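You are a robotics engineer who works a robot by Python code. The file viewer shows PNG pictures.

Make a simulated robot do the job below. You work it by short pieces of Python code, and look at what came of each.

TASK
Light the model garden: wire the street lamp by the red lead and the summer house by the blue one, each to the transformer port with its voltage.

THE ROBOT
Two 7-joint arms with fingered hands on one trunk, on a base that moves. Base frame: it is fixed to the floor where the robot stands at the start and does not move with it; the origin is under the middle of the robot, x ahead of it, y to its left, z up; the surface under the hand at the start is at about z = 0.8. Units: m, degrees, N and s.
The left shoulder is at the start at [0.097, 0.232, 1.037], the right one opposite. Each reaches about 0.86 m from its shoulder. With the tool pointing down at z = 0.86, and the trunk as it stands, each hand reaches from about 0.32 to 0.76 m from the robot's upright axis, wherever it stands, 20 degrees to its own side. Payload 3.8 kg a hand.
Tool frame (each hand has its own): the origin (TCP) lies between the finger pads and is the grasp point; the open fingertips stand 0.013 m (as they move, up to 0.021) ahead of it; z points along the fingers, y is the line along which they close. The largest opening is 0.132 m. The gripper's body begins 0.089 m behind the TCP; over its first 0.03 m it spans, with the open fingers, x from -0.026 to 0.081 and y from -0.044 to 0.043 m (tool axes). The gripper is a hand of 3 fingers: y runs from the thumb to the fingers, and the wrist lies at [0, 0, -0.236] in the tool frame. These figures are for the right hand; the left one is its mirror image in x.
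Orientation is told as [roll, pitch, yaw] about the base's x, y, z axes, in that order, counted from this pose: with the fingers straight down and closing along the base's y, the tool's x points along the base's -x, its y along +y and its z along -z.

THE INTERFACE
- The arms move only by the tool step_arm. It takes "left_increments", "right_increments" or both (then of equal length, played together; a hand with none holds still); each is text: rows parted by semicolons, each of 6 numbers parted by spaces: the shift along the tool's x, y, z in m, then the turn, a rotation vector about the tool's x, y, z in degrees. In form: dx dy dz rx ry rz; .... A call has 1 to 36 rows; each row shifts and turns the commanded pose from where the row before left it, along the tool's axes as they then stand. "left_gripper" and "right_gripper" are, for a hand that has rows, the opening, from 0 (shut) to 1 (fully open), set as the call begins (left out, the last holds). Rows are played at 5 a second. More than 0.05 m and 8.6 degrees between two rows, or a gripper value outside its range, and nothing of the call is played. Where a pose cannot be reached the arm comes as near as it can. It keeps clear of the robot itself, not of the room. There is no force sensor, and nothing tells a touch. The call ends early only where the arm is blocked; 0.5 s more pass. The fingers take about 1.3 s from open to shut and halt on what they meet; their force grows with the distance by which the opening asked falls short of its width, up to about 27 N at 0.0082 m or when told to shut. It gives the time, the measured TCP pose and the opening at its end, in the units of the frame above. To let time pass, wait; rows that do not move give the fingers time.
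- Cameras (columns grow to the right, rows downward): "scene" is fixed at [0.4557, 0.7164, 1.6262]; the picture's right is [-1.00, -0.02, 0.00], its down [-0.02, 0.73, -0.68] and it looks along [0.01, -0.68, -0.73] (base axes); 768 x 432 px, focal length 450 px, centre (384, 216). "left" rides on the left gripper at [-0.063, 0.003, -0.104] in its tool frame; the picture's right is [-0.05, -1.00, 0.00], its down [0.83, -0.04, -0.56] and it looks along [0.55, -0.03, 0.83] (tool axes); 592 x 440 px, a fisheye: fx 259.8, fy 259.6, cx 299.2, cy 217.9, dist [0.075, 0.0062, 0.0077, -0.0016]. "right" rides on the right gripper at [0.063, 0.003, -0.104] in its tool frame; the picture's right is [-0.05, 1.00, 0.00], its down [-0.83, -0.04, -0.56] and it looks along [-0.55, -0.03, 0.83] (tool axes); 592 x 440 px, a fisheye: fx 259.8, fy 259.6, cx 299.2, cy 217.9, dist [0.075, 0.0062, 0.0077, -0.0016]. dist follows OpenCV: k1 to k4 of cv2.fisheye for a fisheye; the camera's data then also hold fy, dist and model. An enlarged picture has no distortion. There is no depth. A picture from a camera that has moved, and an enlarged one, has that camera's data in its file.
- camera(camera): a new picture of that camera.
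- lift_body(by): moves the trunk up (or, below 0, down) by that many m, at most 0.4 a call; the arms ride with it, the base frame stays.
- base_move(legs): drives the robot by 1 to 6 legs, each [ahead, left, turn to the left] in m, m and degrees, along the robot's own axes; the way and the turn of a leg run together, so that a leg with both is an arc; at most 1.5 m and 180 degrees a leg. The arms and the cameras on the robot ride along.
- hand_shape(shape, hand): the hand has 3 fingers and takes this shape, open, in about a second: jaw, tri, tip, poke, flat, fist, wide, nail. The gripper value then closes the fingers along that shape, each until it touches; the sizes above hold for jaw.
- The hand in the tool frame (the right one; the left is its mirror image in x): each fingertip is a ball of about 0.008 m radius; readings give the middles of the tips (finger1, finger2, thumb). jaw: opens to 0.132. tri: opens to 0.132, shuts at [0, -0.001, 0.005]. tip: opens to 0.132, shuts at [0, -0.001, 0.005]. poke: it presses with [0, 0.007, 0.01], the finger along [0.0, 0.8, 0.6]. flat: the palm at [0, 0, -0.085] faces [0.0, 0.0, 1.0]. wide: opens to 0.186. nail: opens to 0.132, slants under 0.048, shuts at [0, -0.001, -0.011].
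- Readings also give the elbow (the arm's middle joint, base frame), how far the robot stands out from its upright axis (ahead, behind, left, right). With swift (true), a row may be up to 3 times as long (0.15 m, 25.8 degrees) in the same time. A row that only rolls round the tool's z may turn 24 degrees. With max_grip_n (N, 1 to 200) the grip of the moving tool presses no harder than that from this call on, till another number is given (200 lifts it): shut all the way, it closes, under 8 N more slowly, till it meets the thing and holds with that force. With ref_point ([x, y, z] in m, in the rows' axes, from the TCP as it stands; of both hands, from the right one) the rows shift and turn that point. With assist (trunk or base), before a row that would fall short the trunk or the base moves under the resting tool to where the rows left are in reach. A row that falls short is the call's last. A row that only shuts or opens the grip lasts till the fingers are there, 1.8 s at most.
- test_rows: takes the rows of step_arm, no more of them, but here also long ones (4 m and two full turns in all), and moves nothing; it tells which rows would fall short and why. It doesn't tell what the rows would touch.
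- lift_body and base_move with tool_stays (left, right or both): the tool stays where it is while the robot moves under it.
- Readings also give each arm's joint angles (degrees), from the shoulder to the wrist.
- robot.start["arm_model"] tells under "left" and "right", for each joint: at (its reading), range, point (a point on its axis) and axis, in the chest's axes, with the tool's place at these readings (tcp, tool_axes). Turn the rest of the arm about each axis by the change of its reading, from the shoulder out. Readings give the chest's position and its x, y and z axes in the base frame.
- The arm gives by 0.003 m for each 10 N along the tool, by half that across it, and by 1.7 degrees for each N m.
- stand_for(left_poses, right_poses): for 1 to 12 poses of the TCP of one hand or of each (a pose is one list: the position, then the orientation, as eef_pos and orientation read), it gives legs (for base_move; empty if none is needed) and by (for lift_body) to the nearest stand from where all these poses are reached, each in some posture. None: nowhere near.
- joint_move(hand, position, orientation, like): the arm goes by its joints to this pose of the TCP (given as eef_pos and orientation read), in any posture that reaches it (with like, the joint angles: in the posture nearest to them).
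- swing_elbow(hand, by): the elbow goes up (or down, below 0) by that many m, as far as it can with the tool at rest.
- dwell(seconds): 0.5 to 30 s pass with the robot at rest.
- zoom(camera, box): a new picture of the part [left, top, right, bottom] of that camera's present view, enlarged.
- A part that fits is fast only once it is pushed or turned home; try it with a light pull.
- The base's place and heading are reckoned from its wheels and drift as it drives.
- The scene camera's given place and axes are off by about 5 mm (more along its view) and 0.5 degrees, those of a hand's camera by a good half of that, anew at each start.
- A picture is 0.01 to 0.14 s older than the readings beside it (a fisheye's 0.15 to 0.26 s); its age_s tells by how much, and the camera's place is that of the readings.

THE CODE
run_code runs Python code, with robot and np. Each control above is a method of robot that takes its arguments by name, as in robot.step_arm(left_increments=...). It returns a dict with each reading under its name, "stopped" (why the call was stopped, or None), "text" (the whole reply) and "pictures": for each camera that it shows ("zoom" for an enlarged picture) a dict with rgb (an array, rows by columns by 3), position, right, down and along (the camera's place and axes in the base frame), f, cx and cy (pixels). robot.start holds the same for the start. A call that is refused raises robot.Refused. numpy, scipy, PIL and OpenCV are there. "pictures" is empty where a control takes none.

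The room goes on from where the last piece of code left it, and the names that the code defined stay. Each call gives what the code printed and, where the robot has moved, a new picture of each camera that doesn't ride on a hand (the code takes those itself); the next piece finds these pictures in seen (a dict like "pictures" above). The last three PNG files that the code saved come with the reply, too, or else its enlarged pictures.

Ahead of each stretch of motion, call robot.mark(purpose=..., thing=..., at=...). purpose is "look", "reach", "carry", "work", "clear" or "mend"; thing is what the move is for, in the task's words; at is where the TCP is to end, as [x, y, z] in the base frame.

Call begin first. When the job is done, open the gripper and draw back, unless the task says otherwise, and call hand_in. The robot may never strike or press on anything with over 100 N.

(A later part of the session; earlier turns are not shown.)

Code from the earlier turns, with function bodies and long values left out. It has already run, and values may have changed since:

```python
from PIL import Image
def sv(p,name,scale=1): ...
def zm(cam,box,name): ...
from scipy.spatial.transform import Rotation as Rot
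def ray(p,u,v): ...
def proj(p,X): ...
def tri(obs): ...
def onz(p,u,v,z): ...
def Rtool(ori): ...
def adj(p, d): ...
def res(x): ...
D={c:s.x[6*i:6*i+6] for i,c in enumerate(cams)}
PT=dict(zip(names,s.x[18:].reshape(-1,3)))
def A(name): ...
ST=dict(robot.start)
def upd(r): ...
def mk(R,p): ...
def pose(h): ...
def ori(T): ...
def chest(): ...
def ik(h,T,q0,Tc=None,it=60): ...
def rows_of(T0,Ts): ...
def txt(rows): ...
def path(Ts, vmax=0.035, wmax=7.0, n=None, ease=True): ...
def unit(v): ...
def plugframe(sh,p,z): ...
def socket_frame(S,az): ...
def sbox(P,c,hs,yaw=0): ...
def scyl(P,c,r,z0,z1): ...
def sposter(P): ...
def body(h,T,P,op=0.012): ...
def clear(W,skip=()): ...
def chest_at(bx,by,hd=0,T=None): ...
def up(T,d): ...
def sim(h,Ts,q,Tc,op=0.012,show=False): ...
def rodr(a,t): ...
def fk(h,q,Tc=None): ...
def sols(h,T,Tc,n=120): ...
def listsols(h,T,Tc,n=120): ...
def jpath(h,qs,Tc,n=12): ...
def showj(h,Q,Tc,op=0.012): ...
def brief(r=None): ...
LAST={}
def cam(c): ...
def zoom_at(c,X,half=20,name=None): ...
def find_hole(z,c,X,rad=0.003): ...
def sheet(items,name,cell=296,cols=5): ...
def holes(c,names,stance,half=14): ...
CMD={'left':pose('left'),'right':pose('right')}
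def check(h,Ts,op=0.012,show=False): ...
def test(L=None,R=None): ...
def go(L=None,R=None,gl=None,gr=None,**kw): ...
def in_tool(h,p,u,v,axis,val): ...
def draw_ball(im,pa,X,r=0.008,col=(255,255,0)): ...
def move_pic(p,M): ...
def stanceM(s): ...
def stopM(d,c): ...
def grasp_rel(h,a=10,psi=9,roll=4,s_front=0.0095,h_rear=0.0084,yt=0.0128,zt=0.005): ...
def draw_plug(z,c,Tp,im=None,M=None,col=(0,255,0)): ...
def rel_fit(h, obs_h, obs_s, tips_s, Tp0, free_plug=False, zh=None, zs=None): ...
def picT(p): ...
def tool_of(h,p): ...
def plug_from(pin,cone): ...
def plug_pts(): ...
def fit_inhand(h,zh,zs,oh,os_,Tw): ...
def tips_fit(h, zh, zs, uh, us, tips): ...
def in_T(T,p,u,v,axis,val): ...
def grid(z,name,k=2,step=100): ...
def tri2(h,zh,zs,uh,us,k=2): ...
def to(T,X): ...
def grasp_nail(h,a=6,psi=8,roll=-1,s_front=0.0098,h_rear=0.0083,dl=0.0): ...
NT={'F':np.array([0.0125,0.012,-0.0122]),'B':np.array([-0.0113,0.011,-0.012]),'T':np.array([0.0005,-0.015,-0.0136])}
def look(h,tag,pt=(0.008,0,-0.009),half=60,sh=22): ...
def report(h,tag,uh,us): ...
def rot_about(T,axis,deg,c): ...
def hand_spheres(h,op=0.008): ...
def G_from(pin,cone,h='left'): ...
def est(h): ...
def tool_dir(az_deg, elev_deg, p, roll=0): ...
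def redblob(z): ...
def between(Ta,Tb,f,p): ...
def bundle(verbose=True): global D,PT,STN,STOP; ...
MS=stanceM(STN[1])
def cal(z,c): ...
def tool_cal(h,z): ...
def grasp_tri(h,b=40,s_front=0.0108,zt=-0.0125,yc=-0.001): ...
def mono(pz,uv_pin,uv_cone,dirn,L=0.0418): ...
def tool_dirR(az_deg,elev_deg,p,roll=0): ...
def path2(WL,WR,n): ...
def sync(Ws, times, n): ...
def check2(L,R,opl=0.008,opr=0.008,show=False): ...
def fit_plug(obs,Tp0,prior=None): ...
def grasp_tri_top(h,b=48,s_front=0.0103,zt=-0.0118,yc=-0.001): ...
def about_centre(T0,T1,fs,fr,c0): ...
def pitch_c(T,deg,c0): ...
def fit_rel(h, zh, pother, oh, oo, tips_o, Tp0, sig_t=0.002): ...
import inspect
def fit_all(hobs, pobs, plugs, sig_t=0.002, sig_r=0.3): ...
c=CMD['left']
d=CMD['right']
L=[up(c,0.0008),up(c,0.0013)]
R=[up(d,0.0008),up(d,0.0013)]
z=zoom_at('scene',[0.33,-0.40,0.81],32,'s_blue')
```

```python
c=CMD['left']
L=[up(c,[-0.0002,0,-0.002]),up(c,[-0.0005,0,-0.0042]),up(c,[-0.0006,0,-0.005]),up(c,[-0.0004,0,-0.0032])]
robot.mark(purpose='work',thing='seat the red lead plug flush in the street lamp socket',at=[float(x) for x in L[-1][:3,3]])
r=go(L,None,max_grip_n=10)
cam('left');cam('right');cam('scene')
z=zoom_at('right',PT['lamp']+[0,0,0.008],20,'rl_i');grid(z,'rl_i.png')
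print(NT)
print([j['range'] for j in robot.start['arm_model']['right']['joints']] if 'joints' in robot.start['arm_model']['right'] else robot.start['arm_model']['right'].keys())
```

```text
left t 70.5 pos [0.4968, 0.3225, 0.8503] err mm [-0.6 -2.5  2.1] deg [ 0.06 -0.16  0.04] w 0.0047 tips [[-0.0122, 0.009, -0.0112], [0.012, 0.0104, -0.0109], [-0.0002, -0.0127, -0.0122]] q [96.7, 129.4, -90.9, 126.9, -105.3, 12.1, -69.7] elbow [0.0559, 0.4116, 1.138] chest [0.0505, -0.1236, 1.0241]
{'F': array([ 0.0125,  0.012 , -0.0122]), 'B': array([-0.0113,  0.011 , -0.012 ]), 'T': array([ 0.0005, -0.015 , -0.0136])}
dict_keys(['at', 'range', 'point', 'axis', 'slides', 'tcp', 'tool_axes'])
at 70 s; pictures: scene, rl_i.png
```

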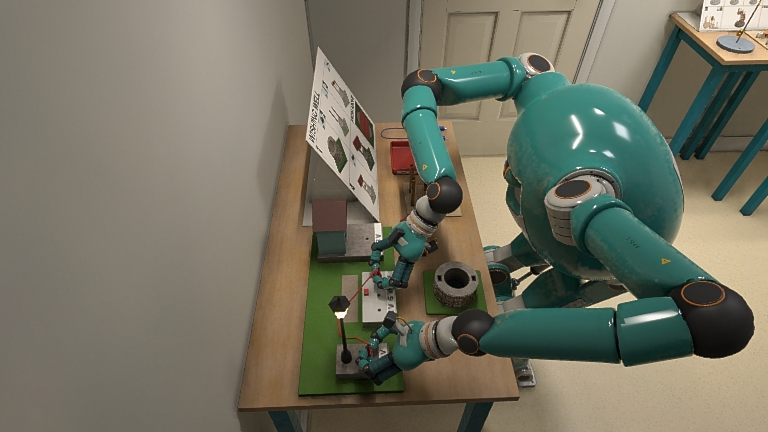

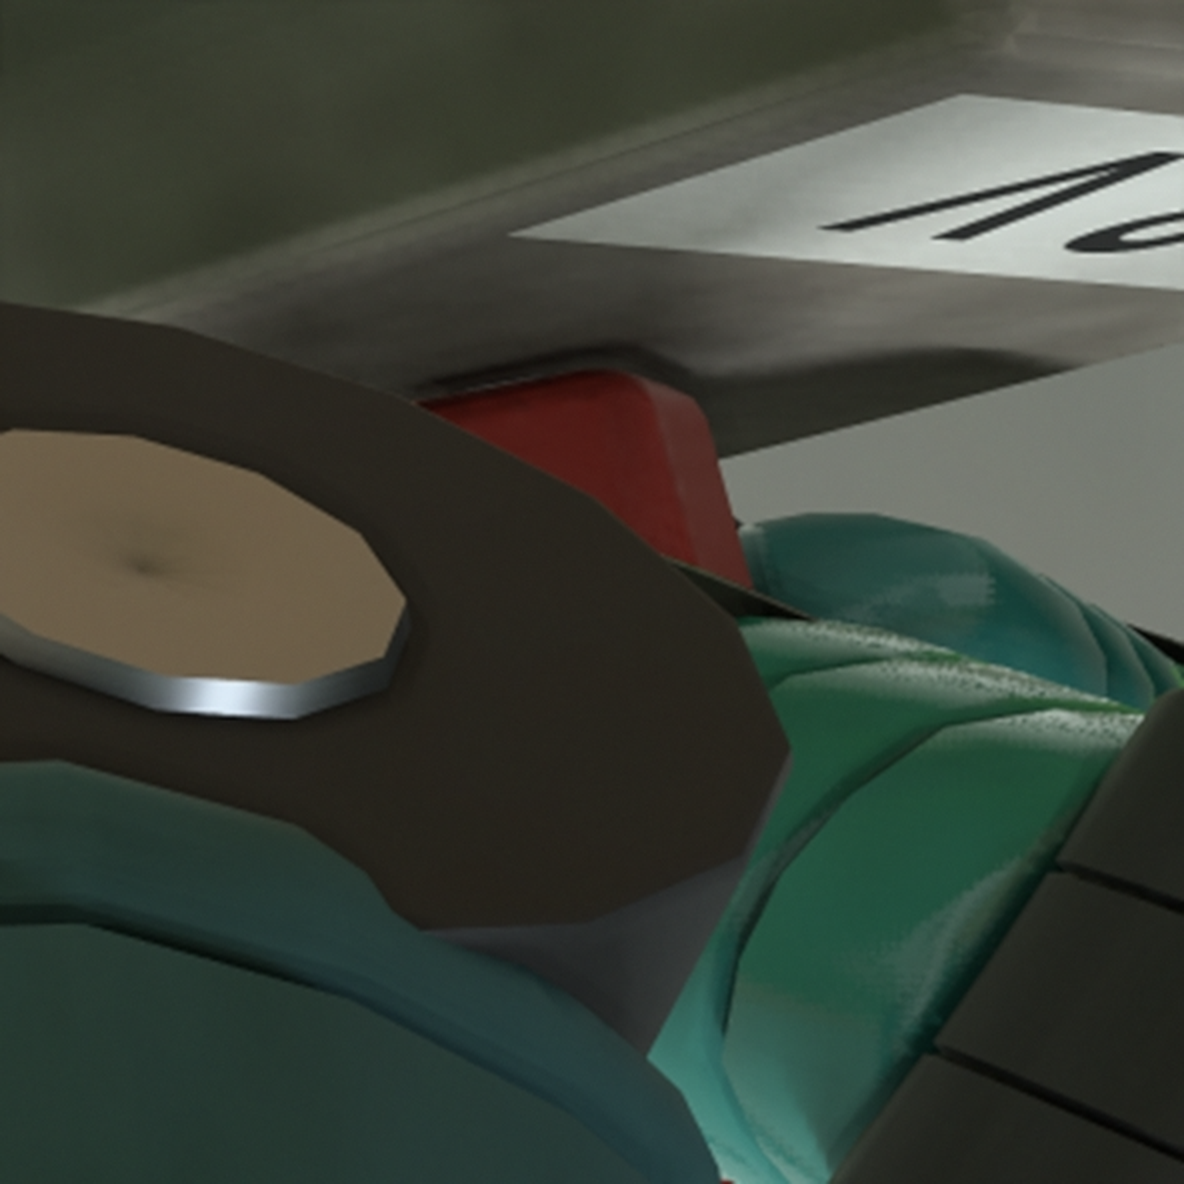

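```python
c=CMD['left']
L=[up(c,[-0.0002,0,-0.002]),up(c,[-0.0004,0,-0.004]),up(c,[-0.0005,0,-0.005]),up(c,[-0.0005,0,-0.005]),up(c,[-0.0003,0,-0.003]),up(c,[0,0,-0.001])]
robot.mark(purpose='work',thing='seat the red lead plug flush in the street lamp socket',at=[float(x) for x in L[-1][:3,3]])
r=go(L,None,max_grip_n=12)
cam('left');cam('right');cam('scene')
z=zoom_at('right',PT['lamp']+[0,0,0.008],20,'rl_j');grid(z,'rl_j.png')
z=zoom_at('left',PT['lamp']+np.array([0,0,0.01]),40,'l_j');grid(z,'l_j.png')
print(robot.start['arm_model']['right']['range'],robot.start['arm_model']['left']['range'])
```

```text
left t 72.0 pos [0.4969, 0.3223, 0.8501] err mm [-0.5 -2.7  2.9] deg [ 0.2  -0.    0.02] w 0.0047 tips [[-0.0124, 0.0091, -0.0123], [0.012, 0.0104, -0.0109], [-0.0002, -0.0127, -0.0122]] q [96.6, 129.3, -90.8, 126.9, -105.7, 12.1, -69.4] elbow [0.0559, 0.4116, 1.138] chest [0.0505, -0.1237, 1.0241]
[[-66.0, 170.0], [-23.0, 147.0], [-147.0, 147.0], [2.0, 144.0], [-164.0, 164.0], [-115.0, 115.0], [-172.0, 172.0]] [[-66.0, 170.0], [-23.0, 147.0], [-147.0, 147.0], [2.0, 144.0], [-164.0, 164.0], [-115.0, 115.0], [-172.0, 172.0]]
at 72 s; pictures: scene, rl_j.png, l_j.png
```

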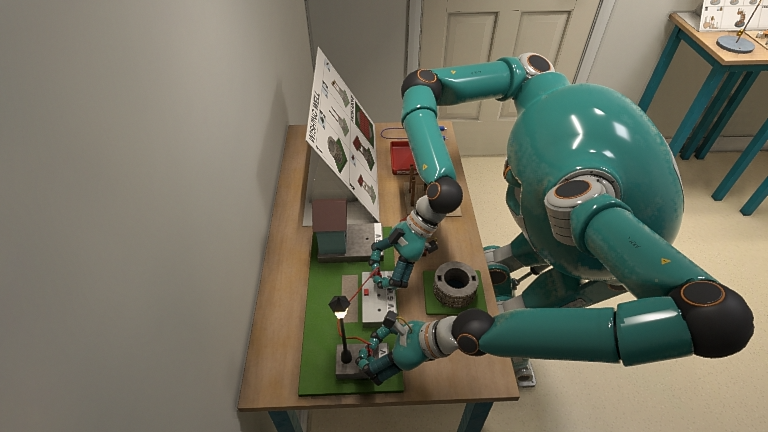

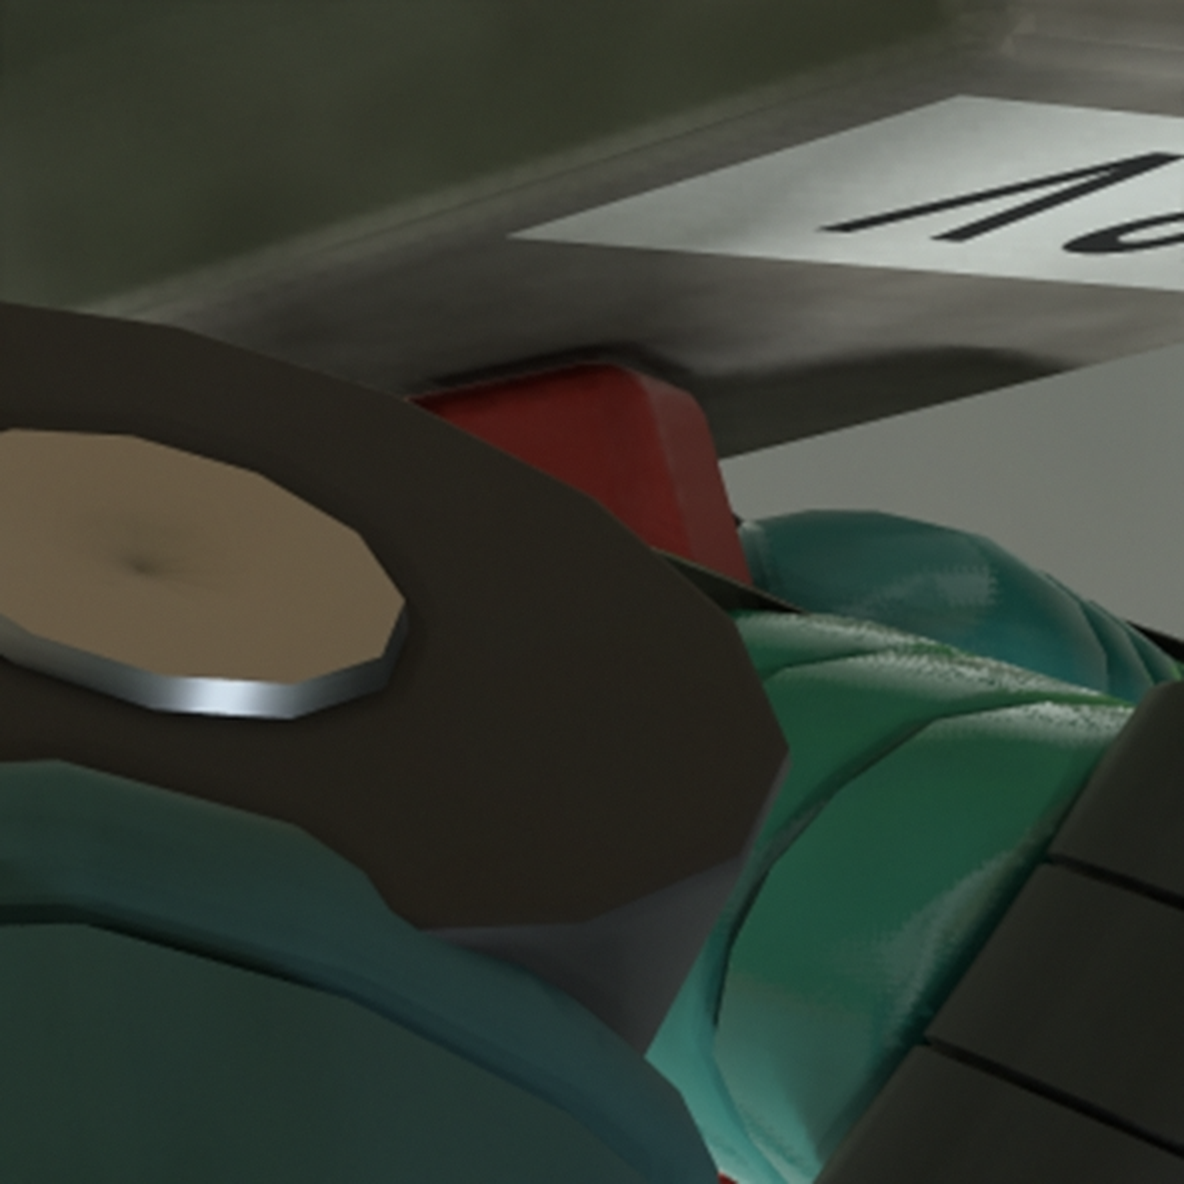

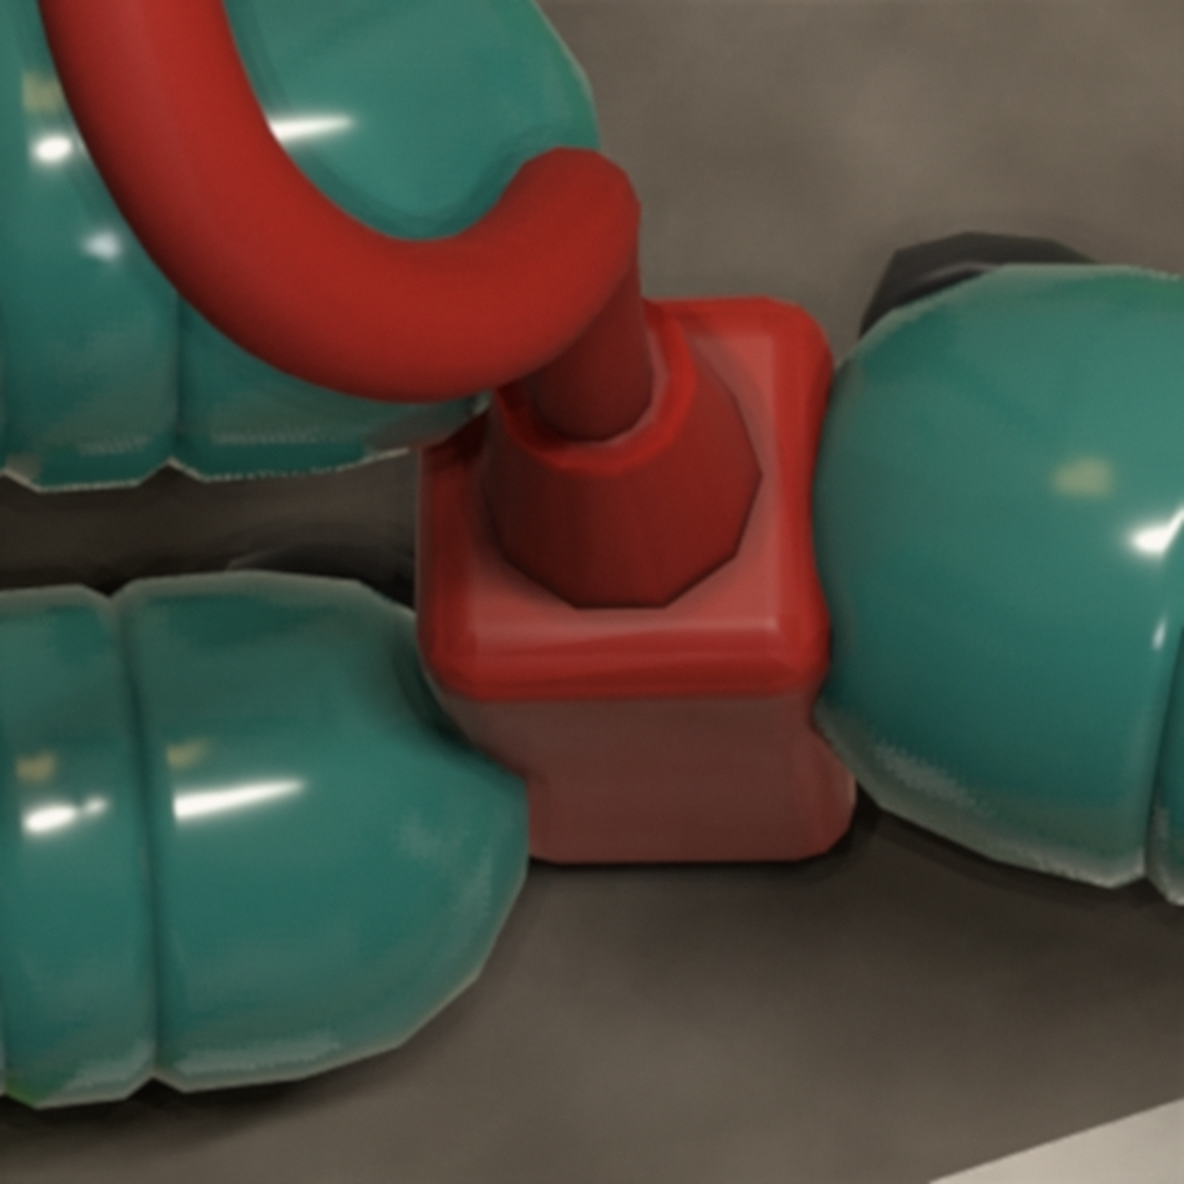

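```python
def orient(h,heading,elev,roll,p):
    # roll 0: natural pitch-up from fingers-down (left: camera on top, right: camera under)
    return tool_dir(heading,elev,p,roll)
b2=plug_from(np.array([0.2784,-0.4533,0.807]),np.array([0.3194,-0.4541,0.807]));b1=plug_from(np.array([0.2796,-0.4026,0.807]),np.array([0.3209,-0.4037,0.807]))
ctr=(b2@[-0.01265,0,0,1])[:3];print(ctr)
Tc=chest()
HR=tool_dir(-1,90,[ctr[0],ctr[1],0.855])
c=CMD['right'];zr=c[:3,2]
W=[c,up(c,[0,0,0.001]),up(c,-zr*0.035+[0,0,0.003]),between(c,HR,0.25,[0.41,0.06,0.975]),between(c,HR,0.55,[0.37,-0.14,1.0]),between(c,HR,0.9,[0.315,-0.38,0.94]),HR]
Rp=path(W)
q,P,e,w=sim('right',Rp,np.array(ST['right_joint angles']),Tc,0.022,True);print(e,w)
qpick=ik('right',up(HR,-0.052),q,Tc)[0];print(qpick.round())
lo=np.array(robot.start['arm_model']['right']['range'])
def marg(q): return np.minimum(q-lo[:,0],lo[:,1]-q).min()
res=[]
for hd in(20,40,60,80):
  for el in(0,15,30,45):
    for ro in(-90,-60,-30,0,30,60,90):
        T=tool_dir(hd,el,[0.42,-0.31,1.24],ro)
        Ts=path([up(HR,-0.05),up(HR,0.05),between(HR,T,0.7,[0.35,-0.42,1.15]),T],n=14)
        q2,P,e,w=sim('right',Ts,qpick,Tc,0.012)
        if e<0.002: res.append((np.abs(q2-qpick).sum(),hd,el,ro,q2.round(),P[3].round(2),round(marg(q2)),round(np.degrees(Rot.from_matrix(T[:3,:3]@HR[:3,:3].T).magnitude())),(-T[:3,0]).round(2)))
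for r_ in sorted(res,key=lambda r:r[0])[:30]: print(*r_)
```

```text
[ 0.2979 -0.4537  0.807 ]
[0.4816 0.1545 0.8514] [135.   7. -86.  83.  61. -71.  -2.] 0.0001 [ 0.3816 -0.2095  1.0846]
[0.4775 0.1526 0.8594] [136.   8. -85.  84.  62. -72.  -2.] 0.0001 [ 0.3816 -0.2113  1.0899]
[0.4664 0.1469 0.8716] [137.   9. -84.  87.  62. -74.  -1.] 0.0 [ 0.3819 -0.2158  1.0991]
[0.4553 0.138  0.8889] [139.  11. -82.  89.  65. -76.   0.] 0.0 [ 0.3819 -0.2218  1.1111]
[0.4429 0.1237 0.9135] [141.  13. -79.  92.  70. -80.   0.] 0.0 [ 0.3816 -0.2314  1.1269]
[0.4295 0.1031 0.9419] [143.  16. -76.  95.  75. -83.   1.] 0.0 [ 0.3815 -0.2458  1.1446]
[0.4177 0.0794 0.9649] [144.  20. -73.  98.  80. -87.   2.] 0.0 [ 0.3819 -0.2627  1.1585]
[0.408  0.0541 0.9767] [144.  23. -71. 101.  84. -89.   3.] 0.0 [ 0.3841 -0.2812  1.1658]
[0.4    0.025  0.9836] [144.  27. -69. 106.  87. -91.   5.] 0.0 [ 0.3873 -0.3041  1.17  ]
[ 0.3932 -0.008   0.9894] [143.  32. -67. 110.  91. -93.   6.] 0.0 [ 0.3896 -0.3314  1.1726]
[ 0.387  -0.0434  0.9942] [142.  37. -65. 115.  95. -94.   7.] 0.0 [ 0.3901 -0.3619  1.1735]
[ 0.381  -0.0797  0.9976] [141.  43. -63. 119.  99. -96.   7.] 0.0 [ 0.388  -0.3942  1.1727]
[ 0.3748 -0.1155  0.9996] [140.  48. -61. 123. 103. -97.   7.] 0.0 [ 0.3828 -0.4268  1.1705]
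[ 0.368  -0.1494  0.9999] [138.  54. -59. 127. 107. -97.   7.] 0.0 [ 0.3748 -0.4582  1.167 ]
[ 0.3605 -0.1837  0.9976] [136.  60. -57. 130. 110. -98.   6.] 0.0 [ 0.3632 -0.4906  1.1617]
[ 0.3526 -0.2185  0.9927] [134.  67. -55. 133. 114. -98.   4.] 0.0 [ 0.3468 -0.5244  1.1544]
[ 0.3446 -0.2534  0.9855] [131.  74. -53. 136. 117. -98.   1.] 0.0 [ 0.3247 -0.5582  1.1458]
[ 0.3366 -0.2876  0.9763] [128.  81. -51. 139. 119. -98.  -3.] 0.0 [ 0.2962 -0.5903  1.137 ]
[ 0.3289 -0.3203  0.9656] [124.  89. -50. 141. 121. -97.  -8.] 0.0 [ 0.2616 -0.6186  1.1295]
[ 0.3218 -0.351   0.9536] [120.  97. -49. 143. 122. -96. -14.] 0.0 [ 0.2229 -0.6406  1.125 ]
[ 0.3153 -0.3788  0.9406] [116. 105. -50. 144. 122. -94. -20.] 0.0 [ 0.1844 -0.6548  1.1243]
[ 0.3096 -0.4033  0.9228] [ 94. 112. -34. 144. 122. -91. -27.] 0.0001 [ 0.1443 -0.6613  1.1297]
[ 0.3052 -0.4224  0.9014] [ 68. 129. -21. 144. 124. -75. -40.] 0.0001 [ 0.0909 -0.6332  1.1924]
[ 0.302  -0.4363  0.8822] [ 54. 147. -22. 144. 132. -56. -55.] 0.0007 [ 0.0713 -0.5661  1.2646]
[ 0.2998 -0.4457  0.8678] [ 51. 147. -24. 144. 130. -54. -56.] 0.0026 [ 0.078  -0.5657  1.2652]
[ 0.2985 -0.4511  0.8591] [ 50. 147. -25. 144. 128. -52. -57.] 0.0033 [ 0.0826 -0.5653  1.2655]
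[ 0.2979 -0.4537  0.855 ] [ 49. 147. -26. 144. 128. -51. -57.] 0.0035 [ 0.0849 -0.5651  1.2656]
0.0035 {'fing': ('button', 0.022), 'hand': ('well', 0.025), 'arm': ('posts', 0.11)}
[ 31. 147. -22. 144. 120. -38. -52.]
at 72 s; pictures: none, as the robot has not moved
```

```python
print(Tc.round(3));print(robot.start['arm_model']['right']['slides'])
print([k for k in robot.start.keys()])
def p6(T): return [float(x) for x in np.r_[T[:3,3],ori(T[:3,:3])]]
try:
    r=robot.stand_for(right_poses=[p6(up(HR,-0.052)),p6(HR)]);print(r['text'])
    r=robot.stand_for(right_poses=[p6(tool_dir(0,80,[0.5,-0.3,1.45]))]);print(r['text'])
    r=robot.stand_for(right_poses=[p6(tool_dir(0,60,[0.5,-0.3,1.6]))]);print(r['text'])
except Exception as e: print(e)
print(robot.test_rows(right_increments=txt(rows_of(CMD['right'],Rp+[up(HR,-0.025),up(HR,-0.052)])))['text'])
print(robot.start['text'][:2500])
```

```text
[[ 0.857 -0.001  0.515  0.05 ]
 [ 0.001  1.     0.    -0.124]
 [-0.515  0.     0.857  1.024]
 [ 0.     0.     0.     1.   ]]
[False, False, False, False, False, False, False]
['stopped', 'text', 'time_s', 'left_eef_pos', 'left_orientation', 'left_width', 'left_shape', 'left_fingertips', 'left_joint angles', 'left_elbow', 'right_eef_pos', 'right_orientation', 'right_width', 'right_shape', 'right_fingertips', 'right_joint angles', 'right_elbow', 'trunk travel left (down, up)', 'robot x, y, heading', 'stands out', 'chest position', 'chest axes', 'pictures', 'arm_model']
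legs: []
by: 0.0
legs: None
by: None
legs: None
by: None
every row is in reach
right fingertips at the last pose, as now bent (base frame): [[0.282, -0.444, 0.812], [0.306, -0.444, 0.811], [0.293, -0.469, 0.813]]
time_s: 0.0
left_eef_pos: [0.5268, 0.2678, 1.0647]
left_orientation: [0.0, -0.1, -0.1]
left_width: 0.132
left_shape: jaw
left_fingertips: [[-0.0124, 0.0742, 0.005], [0.0119, 0.0744, 0.0044], [0.0004, -0.0752, 0.0047]]
left_joint angles: [138.9, 74.6, -72.0, 82.3, -70.0, 115.2, -45.9]
left_elbow: [0.318, 0.4329, 1.1655]
right_eef_pos: [0.5111, -0.1531, 1.0217]
right_orientation: [-0.1, 0.0, 0.0]
right_width: 0.1319
right_shape: jaw
right_fingertips: [[0.0121, 0.0742, 0.0054], [-0.0112, 0.0746, 0.0053], [0.0003, -0.0747, 0.0044]]
right_joint angles: [127.4, 61.1, -56.6, 91.1, 106.0, -115.2, -25.4]
right_elbow: [0.368, -0.3817, 1.1256]
trunk travel left (down, up): [-0.325, 0.157]
robot x, y, heading: [0.0025, -0.0026, -0.1]
stands out: [0.615, 0.283, 0.499, 0.456]
chest position: [0.0509, -0.0, 1.0257]
chest axes: [[0.8578, 0.0, -0.514], [0.0, 1.0, 0.0], [0.514, 0.0, 0.8578]]
at 72 s; pictures: scene
```

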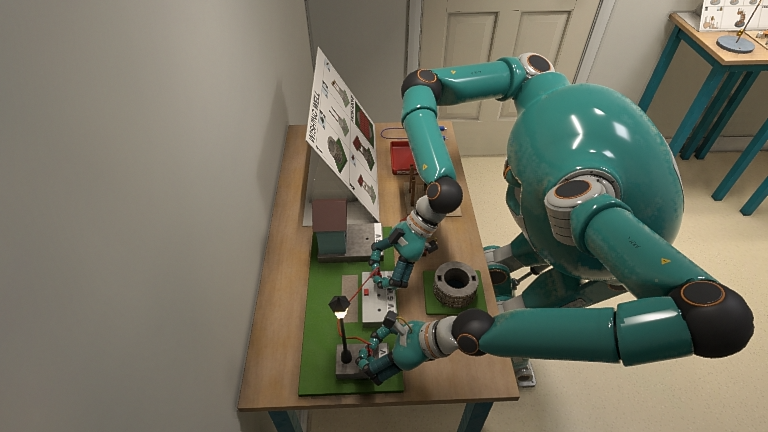

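```python
def chestH(dz,pitch,dx=0): return mk(Rot.from_euler('y',pitch,degrees=True).as_matrix(),[0.05+dx,-0.124,1.024+dz])
GRt=grasp_tri('right',42,s_front=0.0125);GLt=grasp_tri_top('left',48,s_front=0.012)
for dz,pt,dx in((0.14,31,0),(0.14,4,-0.04),(0.14,4,0.0),(0.09,13,-0.025)):
    Tn=chestH(dz,pt,dx);print('== ',dz,pt,dx)
    c=CMD['right'];c1=up(c,-c[:3,2]*0.04+[0,0,dz])
    q=np.array(ST['right_joint angles'])
    for f in np.linspace(0.1,1,10): q,e,P=ik('right',up(c,f*(c1[:3,3]-c[:3,3])),q,chestH(dz*f,31+(pt-31)*f,dx*f))
    print('R lifted',q.round(),e)
    q,P,e,w=sim('right',path([c1,between(c,HR,0.55,[0.37,-0.16,1.01]),between(c,HR,0.9,[0.315,-0.38,0.94]),HR,up(HR,-0.052)]),q,Tn,0.022);print('R pick',q.round(),e,P[3].round(2))
    T=tool_dir(50,25,[0.42,-0.31,1.24],0)
    q,P,e,w=sim('right',path([up(HR,-0.05),up(HR,0.05),between(HR,T,0.7,[0.35,-0.42,1.15]),T]),q,Tn);print('R high',q.round(),e,P[3].round(2))
    T2=socket_frame([0.44,0.0,0.89],205)@GRt
    q,P,e,w=sim('right',path([T,between(T,T2,0.5,[0.42,-0.25,1.03]),T2]),q,Tn);print('R spot2',q.round(),e,P[3].round(2),w)
    T3=socket_frame(PT['house'],200)@GRt
    q,P,e,w=sim('right',path([T2,up(T3,0.03),T3]),q,Tn);print('R house',q.round(),e,P[3].round(2),w)
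    c=CMD['left'];c1=up(c,-c[:3,2]*0.04+[0,0,dz]);q=np.array(ST['left_joint angles'])
    for f in np.linspace(0.1,1,10): q,e,P=ik('left',up(c,f*(c1[:3,3]-c[:3,3])),q,chestH(dz*f,31+(pt-31)*f,dx*f))
    print('L lifted',q.round(),e)
    T=socket_frame([0.44,-0.29,0.905],125)@GLt
    q,P,e,w=sim('left',path([c1,between(c1,T,0.6,[0.40,0.0,1.02]),T]),q,Tn);print('L spot1',q.round(),e,P[3].round(2),w)
    T2=socket_frame([0.44,0.02,1.2],140)@GLt
    q,P,e,w=sim('left',path([T,between(T,T2,0.5,[0.43,0.0,1.02]),T2]),q,Tn);print('L high',q.round(),e,P[3].round(2),w)
    T3=socket_frame(PT['3V'],165)@GLt
    q,P,e,w=sim('left',path([T2,up(T3,0.05),T3]),q,Tn);print('L 3V',q.round(),e,P[3].round(2),w)
```

```text
==  0.14 31 0
R lifted [138.  10. -84.  89.  63. -75.   0.] 2.020936178643774e-05
R pick [-66. 117.  60. 136.  68. -53. -22.] 0.029 [ 0.18 -0.66  1.23]
R high [-20.  99.  87. 132. 119. -44. -85.] 0.0134 [ 0.1  -0.68  1.23]
R spot2 [-66. 147.  88. 135.  36. -48.  -3.] 0.1762 [ 0.32 -0.55  1.2 ] {'fing': ('posts', 0.018), 'hand': ('posts', 0.047), 'arm': ('posts', 0.199)}
R house [-66. 147.  82. 131.  25. -42.   7.] 0.2315 [ 0.32 -0.55  1.2 ] {'fing': ('poster', 0.016), 'hand': ('roof', 0.031), 'arm': ('posts', 0.184)}
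L lifted [ 97. 137. -90. 129. -81.  13. -94.] 2.0534787968404566e-05
L spot1 [ -66.  147.   88.  131. -142.   29.  -27.] 0.1643 [0.32 0.31 1.2 ] {'fing': ('lantern', 0.03), 'hand': ('posts', 0.065), 'arm': ('lantern', 0.194)}
L high [-34. 120. 104. 127. -77.  61. -57.] 0.1574 [0.19 0.39 1.29] {'fing': ('posts', 0.026), 'hand': ('posts', 0.05), 'arm': ('lantern', 0.194)}
L 3V [   7.   96.  -10.  130. -164.   30.  -17.] 0.0001 [0.12 0.44 1.16] {'fing': ('button', 0.027), 'hand': ('trafo', 0.056), 'arm': ('well', 0.122)}
==  0.14 4 -0.04
R lifted [117.   4. -88.  81.  69. -63.  -3.] 1.8437512071529947e-06
R pick [ 102.   82. -139.  133.   68.  -42.  -17.] 0.0001 [ 0.21 -0.63  1.27]
R high [ 170.  113. -142.  132.  121.  -34.  -96.] 0.0029 [ 0.06 -0.67  1.28]
R spot2 [ 137.    1. -128.  109.   43.  -37.   57.] 0.0188 [ 0.28 -0.19  1.35] {'fing': ('posts', 0.018), 'hand': ('posts', 0.047), 'arm': ('posts', 0.154)}
R house [ 129.  -10. -137.   87.   55.  -28.   50.] 0.0001 [ 0.28 -0.15  1.28] {'fing': ('poster', 0.016), 'hand': ('roof', 0.031), 'arm': ('posts', 0.106)}
L lifted [  84.  120. -100.  123.  -95.   17.  -81.] 9.478844252300112e-07
L spot1 [ 118.   18. -118.  108. -161.   32.   28.] 0.031 [0.35 0.05 1.3 ] {'fing': ('lantern', 0.03), 'hand': ('posts', 0.065), 'arm': ('posts', 0.137)}
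L high [ 166.   84. -139.  128.  -64.   32.  -70.] 0.0001 [0.11 0.34 1.41] {'fing': ('posts', 0.026), 'hand': ('posts', 0.05), 'arm': ('posts', 0.137)}
L 3V [  34.   91.  -63.  124. -164.   28.  -15.] 0.0001 [0.12 0.43 1.17] {'fing': ('button', 0.027), 'hand': ('trafo', 0.056), 'arm': ('well', 0.122)}
==  0.14 4 0.0
R lifted [119.   3. -87.  87.  68. -66.   4.] 9.94004044472717e-07
R pick [  -4.   59.   -8.  139.   57. -103.  -45.] 0.0265 [ 0.07 -0.64  0.99]
R high [-51. 104.  85. 133. 125. -36. -93.] 0.0109 [ 0.07 -0.67  1.27]
R spot2 [-66. 147.  69. 143.  35. -37.  12.] 0.2218 [ 0.27 -0.56  1.31] {'fing': ('posts', 0.018), 'hand': ('posts', 0.047), 'arm': ('posts', 0.253)}
R house [-66. 147.  66. 138.  33. -33.  15.] 0.2868 [ 0.27 -0.56  1.31] {'fing': ('poster', 0.016), 'hand': ('roof', 0.031), 'arm': ('posts', 0.257)}
L lifted [  83.  127. -100.  129.  -92.   16.  -86.] 3.6893097988366464e-06
L spot1 [ 120.   16. -118.  115. -163.   38.   33.] 0.0629 [0.38 0.04 1.31] {'fing': ('lantern', 0.03), 'hand': ('posts', 0.065), 'arm': ('posts', 0.137)}
L high [ 170.   90. -137.  135.  -69.   38.  -62.] 0.0188 [0.13 0.36 1.39] {'fing': ('posts', 0.026), 'hand': ('posts', 0.05), 'arm': ('posts', 0.137)}
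L 3V [  10.   91.  -40.  129. -164.   30.  -20.] 0.0001 [0.11 0.44 1.15] {'fing': ('button', 0.027), 'hand': ('trafo', 0.056), 'arm': ('well', 0.122)}
==  0.09 13 -0.025
R lifted [124.   6. -86.  84.  67. -67.  -1.] 4.894052101914085e-07
R pick [  11.   67.   -4.  139.   70. -104.  -39.] 0.0021 [ 0.09 -0.66  0.98]
R high [ 61.  70.  17. 127. 101. -83. -71.] 0.0001 [ 0.24 -0.63  1.09]
R spot2 [  54.   -5.  -43.  114.    1. -108.  -53.] 0.0272 [ 0.26 -0.28  0.87] {'fing': ('posts', 0.018), 'hand': ('posts', 0.047), 'arm': ('table', -0.012)}
R house [ 56.  -7. -42.  94.  -2. -93. -49.] 0.0 [ 0.27 -0.26  0.88] {'fing': ('poster', 0.016), 'hand': ('roof', 0.031), 'arm': ('table', 0.02)}
L lifted [ 87. 126. -96. 125. -92.  16. -84.] 2.832635567862008e-06
L spot1 [ -66.  147.   82.  134. -139.   26.  -18.] 0.1823 [0.27 0.31 1.23] {'fing': ('lantern', 0.03), 'hand': ('posts', 0.066), 'arm': ('lantern', 0.198)}
L high [-32. 127.  85. 116. -65.  57. -67.] 0.1754 [0.15 0.37 1.29] {'fing': ('posts', 0.026), 'hand': ('posts', 0.05), 'arm': ('posts', 0.211)}
L 3V [ -66.  118.   47.  125. -164.   23.    0.] 0.0101 [0.13 0.41 1.21] {'fing': ('button', 0.027), 'hand': ('trafo', 0.056), 'arm': ('well', 0.132)}
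at 72 s; pictures: none, as the robot has not moved
```

```python
def run(h,q,Ts,Tc):
    emax=0;mm=999;tot=0
    for T in Ts:
        q2,e,P=ik(h,T,q,Tc);tot+=np.abs(q2-q).sum();q=q2;emax=max(emax,e);mm=min(mm,marg(q))
    return q,emax,mm,tot,P
def evalseq(dx,dy,show=False,s1=(0.44,-0.27,0.905),s2=(0.44,0.0,0.89),azL=135,hR=(40,25,0),azLh=150):
    Tn=up(Tc,[dx,dy,0]);out=[]
    c=CMD['right'];c1=up(c,-c[:3,2]*0.04+[0,0,0.02]);q=run('right',np.array(ST['right_joint angles']),path([c,c1]),Tc)[0];c1=up(c1,[dx,dy,0])
    Th=tool_dir(hR[0],hR[1],np.array(s1)+[-0.02,-0.015,0.325],hR[2]);T2=socket_frame(s2,205)@GRt;T3=socket_frame(PT['house'],200)@GRt
    segs=[('R pick',[c1,between(c,HR,0.5,[0.34,-0.16,0.99]),between(c,HR,0.9,[0.305,-0.38,0.94]),HR,up(HR,-0.052)]),('R high',[up(HR,-0.05),up(HR,0.05),between(HR,Th,0.7,[0.35,-0.42,1.15]),Th]),('R spot2',[Th,between(Th,T2,0.5,[0.43,-0.22,1.03]),T2]),('R house',[T2,up(T3,0.03),T3])]
    for n,W in segs:
        q,e,mm,tot,P=run('right',q,path(W),Tn);out.append((n,e,mm,tot))
        if show: print(n,q.round(),round(e,4),round(mm),round(tot),P[3].round(2))
    c=CMD['left'];c1=up(c,-c[:3,2]*0.04+[0,0,0.02]);q=run('left',np.array(ST['left_joint angles']),path([c,c1]),Tc)[0];c1=up(c1,[dx,dy,0])
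    T=socket_frame(s1,azL)@GLt;T2=socket_frame(np.array(s2)+[0,0.02,0.31],azLh)@GLt;T3=socket_frame(PT['3V'],165)@GLt
    segs=[('L spot1',[c1,between(c1,T,0.6,[0.40,0.0,1.0]),T]),('L high',[T,between(T,T2,0.5,[0.45,0.0,1.02]),T2]),('L 3V',[T2,up(T3,0.05),T3])]
    for n,W in segs:
        q,e,mm,tot,P=run('left',q,path(W),Tn);out.append((n,e,mm,tot))
        if show: print(n,q.round(),round(e,4),round(mm),round(tot),P[3].round(2))
    return out
for dx,dy in((0,0),(-0.08,0),(-0.14,0),(-0.14,-0.06),(-0.2,0)):
    print('==',dx,dy);evalseq(dx,dy,True)
```

```text
== 0 0
R pick [ 31. 147. -22. 144. 120. -38. -52.] 0.0085 0 678 [ 0.14 -0.55  1.27]
R high [ 71. 129.  11. 120. 134. -47. -74.] 0.0084 0 369 [ 0.08 -0.63  1.2 ]
R spot2 [-31. 147.  83. 128.  67. -63.  10.] 0.227 0 487 [ 0.31 -0.53  1.14]
R house [-42. 147.  83. 122.  58. -66.  13.] 0.3068 0 36 [ 0.32 -0.54  1.1 ]
L spot1 [ -50.  147.  100.  127. -120.   56.  -16.] 0.1855 0 667 [0.3  0.28 1.16]
L high [-15. 133. 106. 105. -72.  83. -52.] 0.1759 0 271 [0.22 0.34 1.2 ]
L 3V [ -43.   96.   63.  135. -123.   35.  -42.] 0.0001 9 276 [0.08 0.44 1.08]
== -0.08 0
R pick [104. 107. -76. 134.  98. -77. -37.] 0.0001 10 364 [ 0.09 -0.66  1.1 ]
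R high [136.  96. -51. 115. 106. -63. -65.] 0.0001 10 237 [ 0.14 -0.63  1.15]
R spot2 [128.  34. -77. 108.  57. -80.  -8.] 0.0001 8 293 [ 0.34 -0.36  1.08]
R house [124.  25. -81.  89.  53. -73. -11.] 0.0 37 54 [ 0.34 -0.32  1.05]
L spot1 [ 113.   35.  -62.  110. -128.   73.  -34.] 0.0001 2 445 [0.34 0.14 1.01]
L high [135.  73. -40. 102. -86.  95. -54.] 0.0 15 269 [0.24 0.31 1.16]
L 3V [  77.  111.  -58.  126. -120.   30.  -40.] 0.0 18 304 [0.07 0.42 1.11]
== -0.14 0
R pick [107.  99. -79. 122.  98. -79. -41.] 0.0 20 318 [ 0.08 -0.65  1.09]
R high [135.  90. -55. 105. 104. -61. -72.] 0.0001 21 216 [ 0.11 -0.62  1.15]
R spot2 [127.  34. -78.  97.  59. -73. -17.] 0.0001 20 269 [ 0.28 -0.36  1.08]
R house [124.  23. -81.  75.  56. -66. -21.] 0.0 43 59 [ 0.28 -0.3   1.05]
L spot1 [ 114.   35.  -63.   98. -124.   66.  -44.] 0.0001 9 406 [0.28 0.14 1.02]
L high [135.  70. -46.  91. -90.  90. -63.] 0.0001 25 239 [0.19 0.29 1.16]
L 3V [  81.  101.  -57.  114. -112.   35.  -52.] 0.0001 25 242 [0.06 0.42 1.07]
== -0.14 -0.06
R pick [108.  90. -76. 124.  96. -82. -30.] 0.0 19 297 [ 0.12 -0.69  1.08]
R high [135.  81. -52. 106.  95. -64. -61.] 0.0001 20 218 [ 0.15 -0.64  1.16]
R spot2 [128.  23. -77.  85.  58. -73. -19.] 0.0001 22 251 [ 0.27 -0.36  1.07]
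R house [126.  11. -80.  59.  57. -65. -25.] 0.0 34 67 [ 0.26 -0.3   1.04]
L spot1 [ 112.   45.  -62.  106. -121.   64.  -45.] 0.0001 9 352 [0.27 0.14 1.02]
L high [133.  77. -45.  90. -85.  90. -70.] 0.0001 25 258 [0.17 0.26 1.16]
L 3V [ 81. 106. -62. 107. -96.  27. -70.] 0.0001 26 241 [0.04 0.36 1.09]
== -0.2 0
R pick [110.  91. -80. 108.  98. -81. -46.] 0.0 19 283 [ 0.06 -0.63  1.08]
R high [134.  83. -57.  93. 103. -60. -79.] 0.0001 20 201 [ 0.09 -0.59  1.15]
R spot2 [127.  32. -79.  83.  62. -66. -28.] 0.0001 33 252 [ 0.22 -0.35  1.08]
R house [124.  17. -81.  56.  61. -59. -34.] 0.0001 40 70 [ 0.21 -0.28  1.04]
L spot1 [ 116.   33.  -64.   84. -119.   59.  -54.] 0.0001 9 385 [0.22 0.13 1.02]
L high [137.  64. -50.  77. -92.  87. -72.] 0.0001 28 217 [0.15 0.27 1.17]
L 3V [  86.   90.  -57.  100. -107.   39.  -62.] 0.0001 29 201 [0.04 0.4  1.04]
at 72 s; pictures: none, as the robot has not moved
```

```python
print(onz(adj(LAST['scene'],D['scene']),716,211,0),onz(adj(LAST['scene'],D['scene']),650,163,0))
c=CMD['left'];d=CMD['right']
hl=unit(np.r_[c[:2,2],0]);hr=unit(np.r_[d[:2,2],0])
Lw=[up(c,0.004),up(c,-hl*0.03+[0,0,0.016]),up(c,-hl*0.055+[0,0,0.05]),up(c,-hl*0.06+[0,-0.005,0.09])]
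Rw=[up(d,0.001),up(d,-hr*0.022+[0,0,0.018]),up(d,-hr*0.04+[0,0,0.05]),up(d,-hr*0.045+[0,0,0.09])]
Lr,Rr=sync([Lw,Rw],[0,1,2,3],7)
L=[up(c,0.003),up(c,0.004),up(c,0.004)]+Lr;R=[up(d,0),up(d,0.0005),up(d,0.001)]+Rr
check2(L,R,0.028,0.028)
for T in L[3:]+R[3:]: print(T[:3,3].round(3))
ok=test(L,R)
if ok:
    robot.mark(purpose='clear',thing='red lead plugs',at=[float(x) for x in R[-1][:3,3]])
    r=go(L,R,gl=0.21,gr=0.21)
    cam('left');cam('right');cam('scene')
    Image.fromarray(LAST['left']['rgb']).save('l.png');Image.fromarray(LAST['right']['rgb']).save('r.png')
    z=zoom_at('scene',[0.485,0.24,0.88],70,'s_ov')
```

```text
[-1.203  -0.9068  0.    ] [-1.0192 -1.2858  0.    ]
min gap between arms 0.056 TCP distance max 0.201
left n 10 sim [ 105.  146.  -85.  131.  -65.   27. -106.] 0.0001 [-0.0327  0.3823  1.1463] {'fing': ('post', 0.015), 'hand': ('lantern', 0.033), 'arm': ('lantern', 0.15)}
  step max 0.022 0.0
right n 10 sim [143.  13. -79.  92.  69. -79.  -1.] 0.0001 [ 0.3762 -0.2285  1.139 ] {'fing': ('button', 0.019), 'hand': ('well', 0.023), 'arm': ('posts', 0.107)}
  step max 0.02 0.0
[0.49  0.326 0.853]
[0.475 0.329 0.858]
[0.461 0.333 0.87 ]
[0.448 0.336 0.887]
[0.441 0.336 0.907]
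[0.439 0.334 0.927]
[0.439 0.332 0.937]
[0.477 0.152 0.852]
[0.467 0.147 0.86 ]
[0.458 0.142 0.872]
[0.45  0.137 0.888]
[0.445 0.135 0.907]
[0.443 0.134 0.927]
[0.442 0.133 0.937]
['every row is in reach']
left t 74.5 pos [0.4372, 0.3295, 0.937] err mm [-1.5 -2.8 -0.2] deg [ 0.06  0.17 -0.01] w 0.027 tips [[-0.012, 0.0222, -0.0111], [0.0123, 0.0222, -0.0122], [-0.0003, -0.0227, -0.0119]] q [105.1, 146.3, -84.5, 132.0, -67.0, 26.7, -103.6] elbow [-0.0315, 0.3815, 1.1463] chest [0.0515, -0.1218, 1.0249]
right t 74.5 pos [0.4412, 0.1298, 0.9362] err mm [-1.1 -3.7 -1.1] deg [0.03 0.57 0.05] w 0.0273 tips [[0.0122, 0.0224, -0.0113], [-0.0122, 0.0221, -0.0113], [-0.0004, -0.0229, -0.0124]] q [142.1, 13.6, -78.1, 92.7, 68.5, -79.9, -0.8] elbow [0.3778, -0.2312, 1.1356] chest [0.0515, -0.1218, 1.0249]
at 74 s; pictures: scene, l.png, r.png, s_ov.png
```

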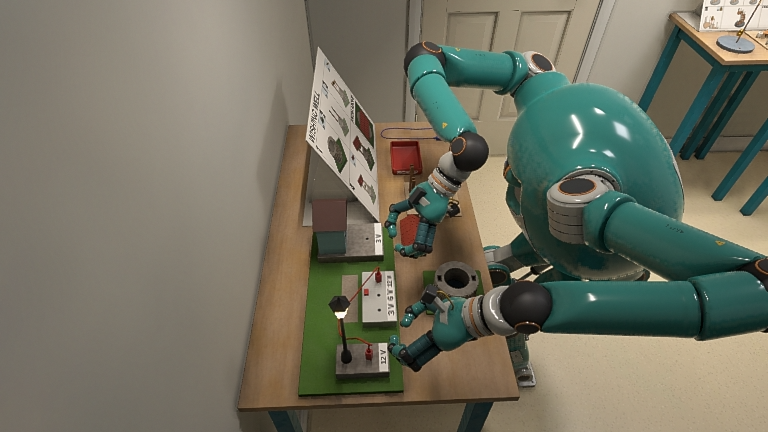

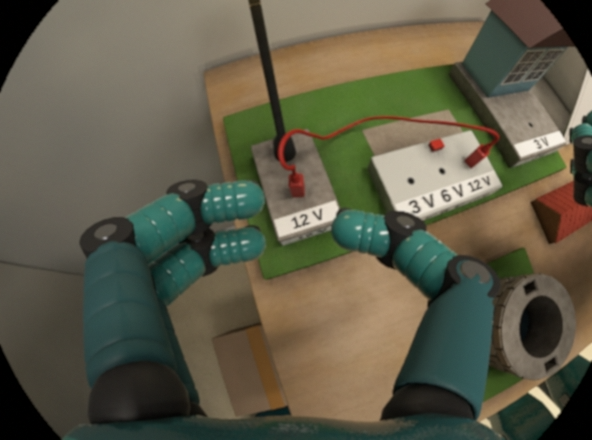

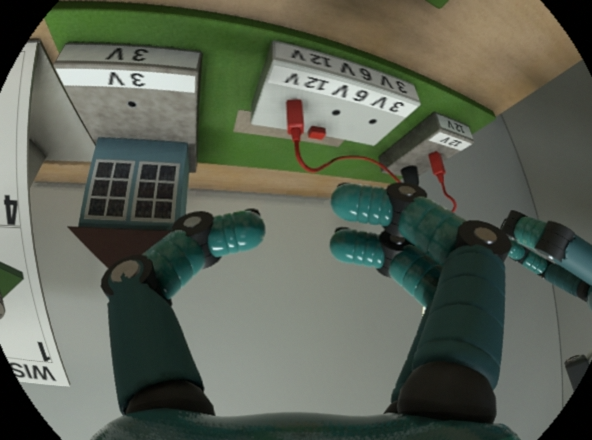

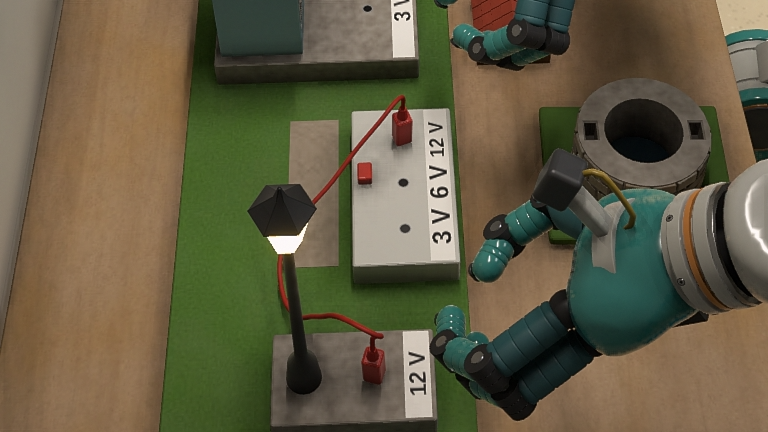

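```python
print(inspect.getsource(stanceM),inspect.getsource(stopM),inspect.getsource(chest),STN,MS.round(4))
robot.mark(purpose='reach',thing='blue lead',at=[float(x) for x in np.array(ST['right_eef_pos'])+[-0.17,-0.02,0]])
r=upd(robot.base_move(legs=[[-0.17,-0.02,0]]))
print(r['stopped'],ST['robot x, y, heading'],ST['left_eef_pos'],ST['right_eef_pos'],ST['chest position'])
cam('left');cam('right');cam('scene')
Image.fromarray(LAST['left']['rgb']).save('l.png');Image.fromarray(LAST['right']['rgb']).save('r.png')
z=zoom_at('scene',[0.33,-0.42,0.81],24,'s_blue');grid(z,'s_blue.png')
```

```text
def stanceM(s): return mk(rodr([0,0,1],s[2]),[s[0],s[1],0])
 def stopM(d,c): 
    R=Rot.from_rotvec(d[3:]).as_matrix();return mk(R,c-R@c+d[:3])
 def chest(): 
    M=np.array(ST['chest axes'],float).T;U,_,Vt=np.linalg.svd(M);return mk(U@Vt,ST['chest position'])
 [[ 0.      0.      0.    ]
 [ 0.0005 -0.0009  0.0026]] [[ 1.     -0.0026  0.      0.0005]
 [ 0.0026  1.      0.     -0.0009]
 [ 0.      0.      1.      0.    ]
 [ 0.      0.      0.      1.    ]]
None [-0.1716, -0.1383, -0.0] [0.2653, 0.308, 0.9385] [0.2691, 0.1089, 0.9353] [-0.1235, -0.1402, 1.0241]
at 76 s; pictures: scene, l.png, r.png, s_blue.png
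```

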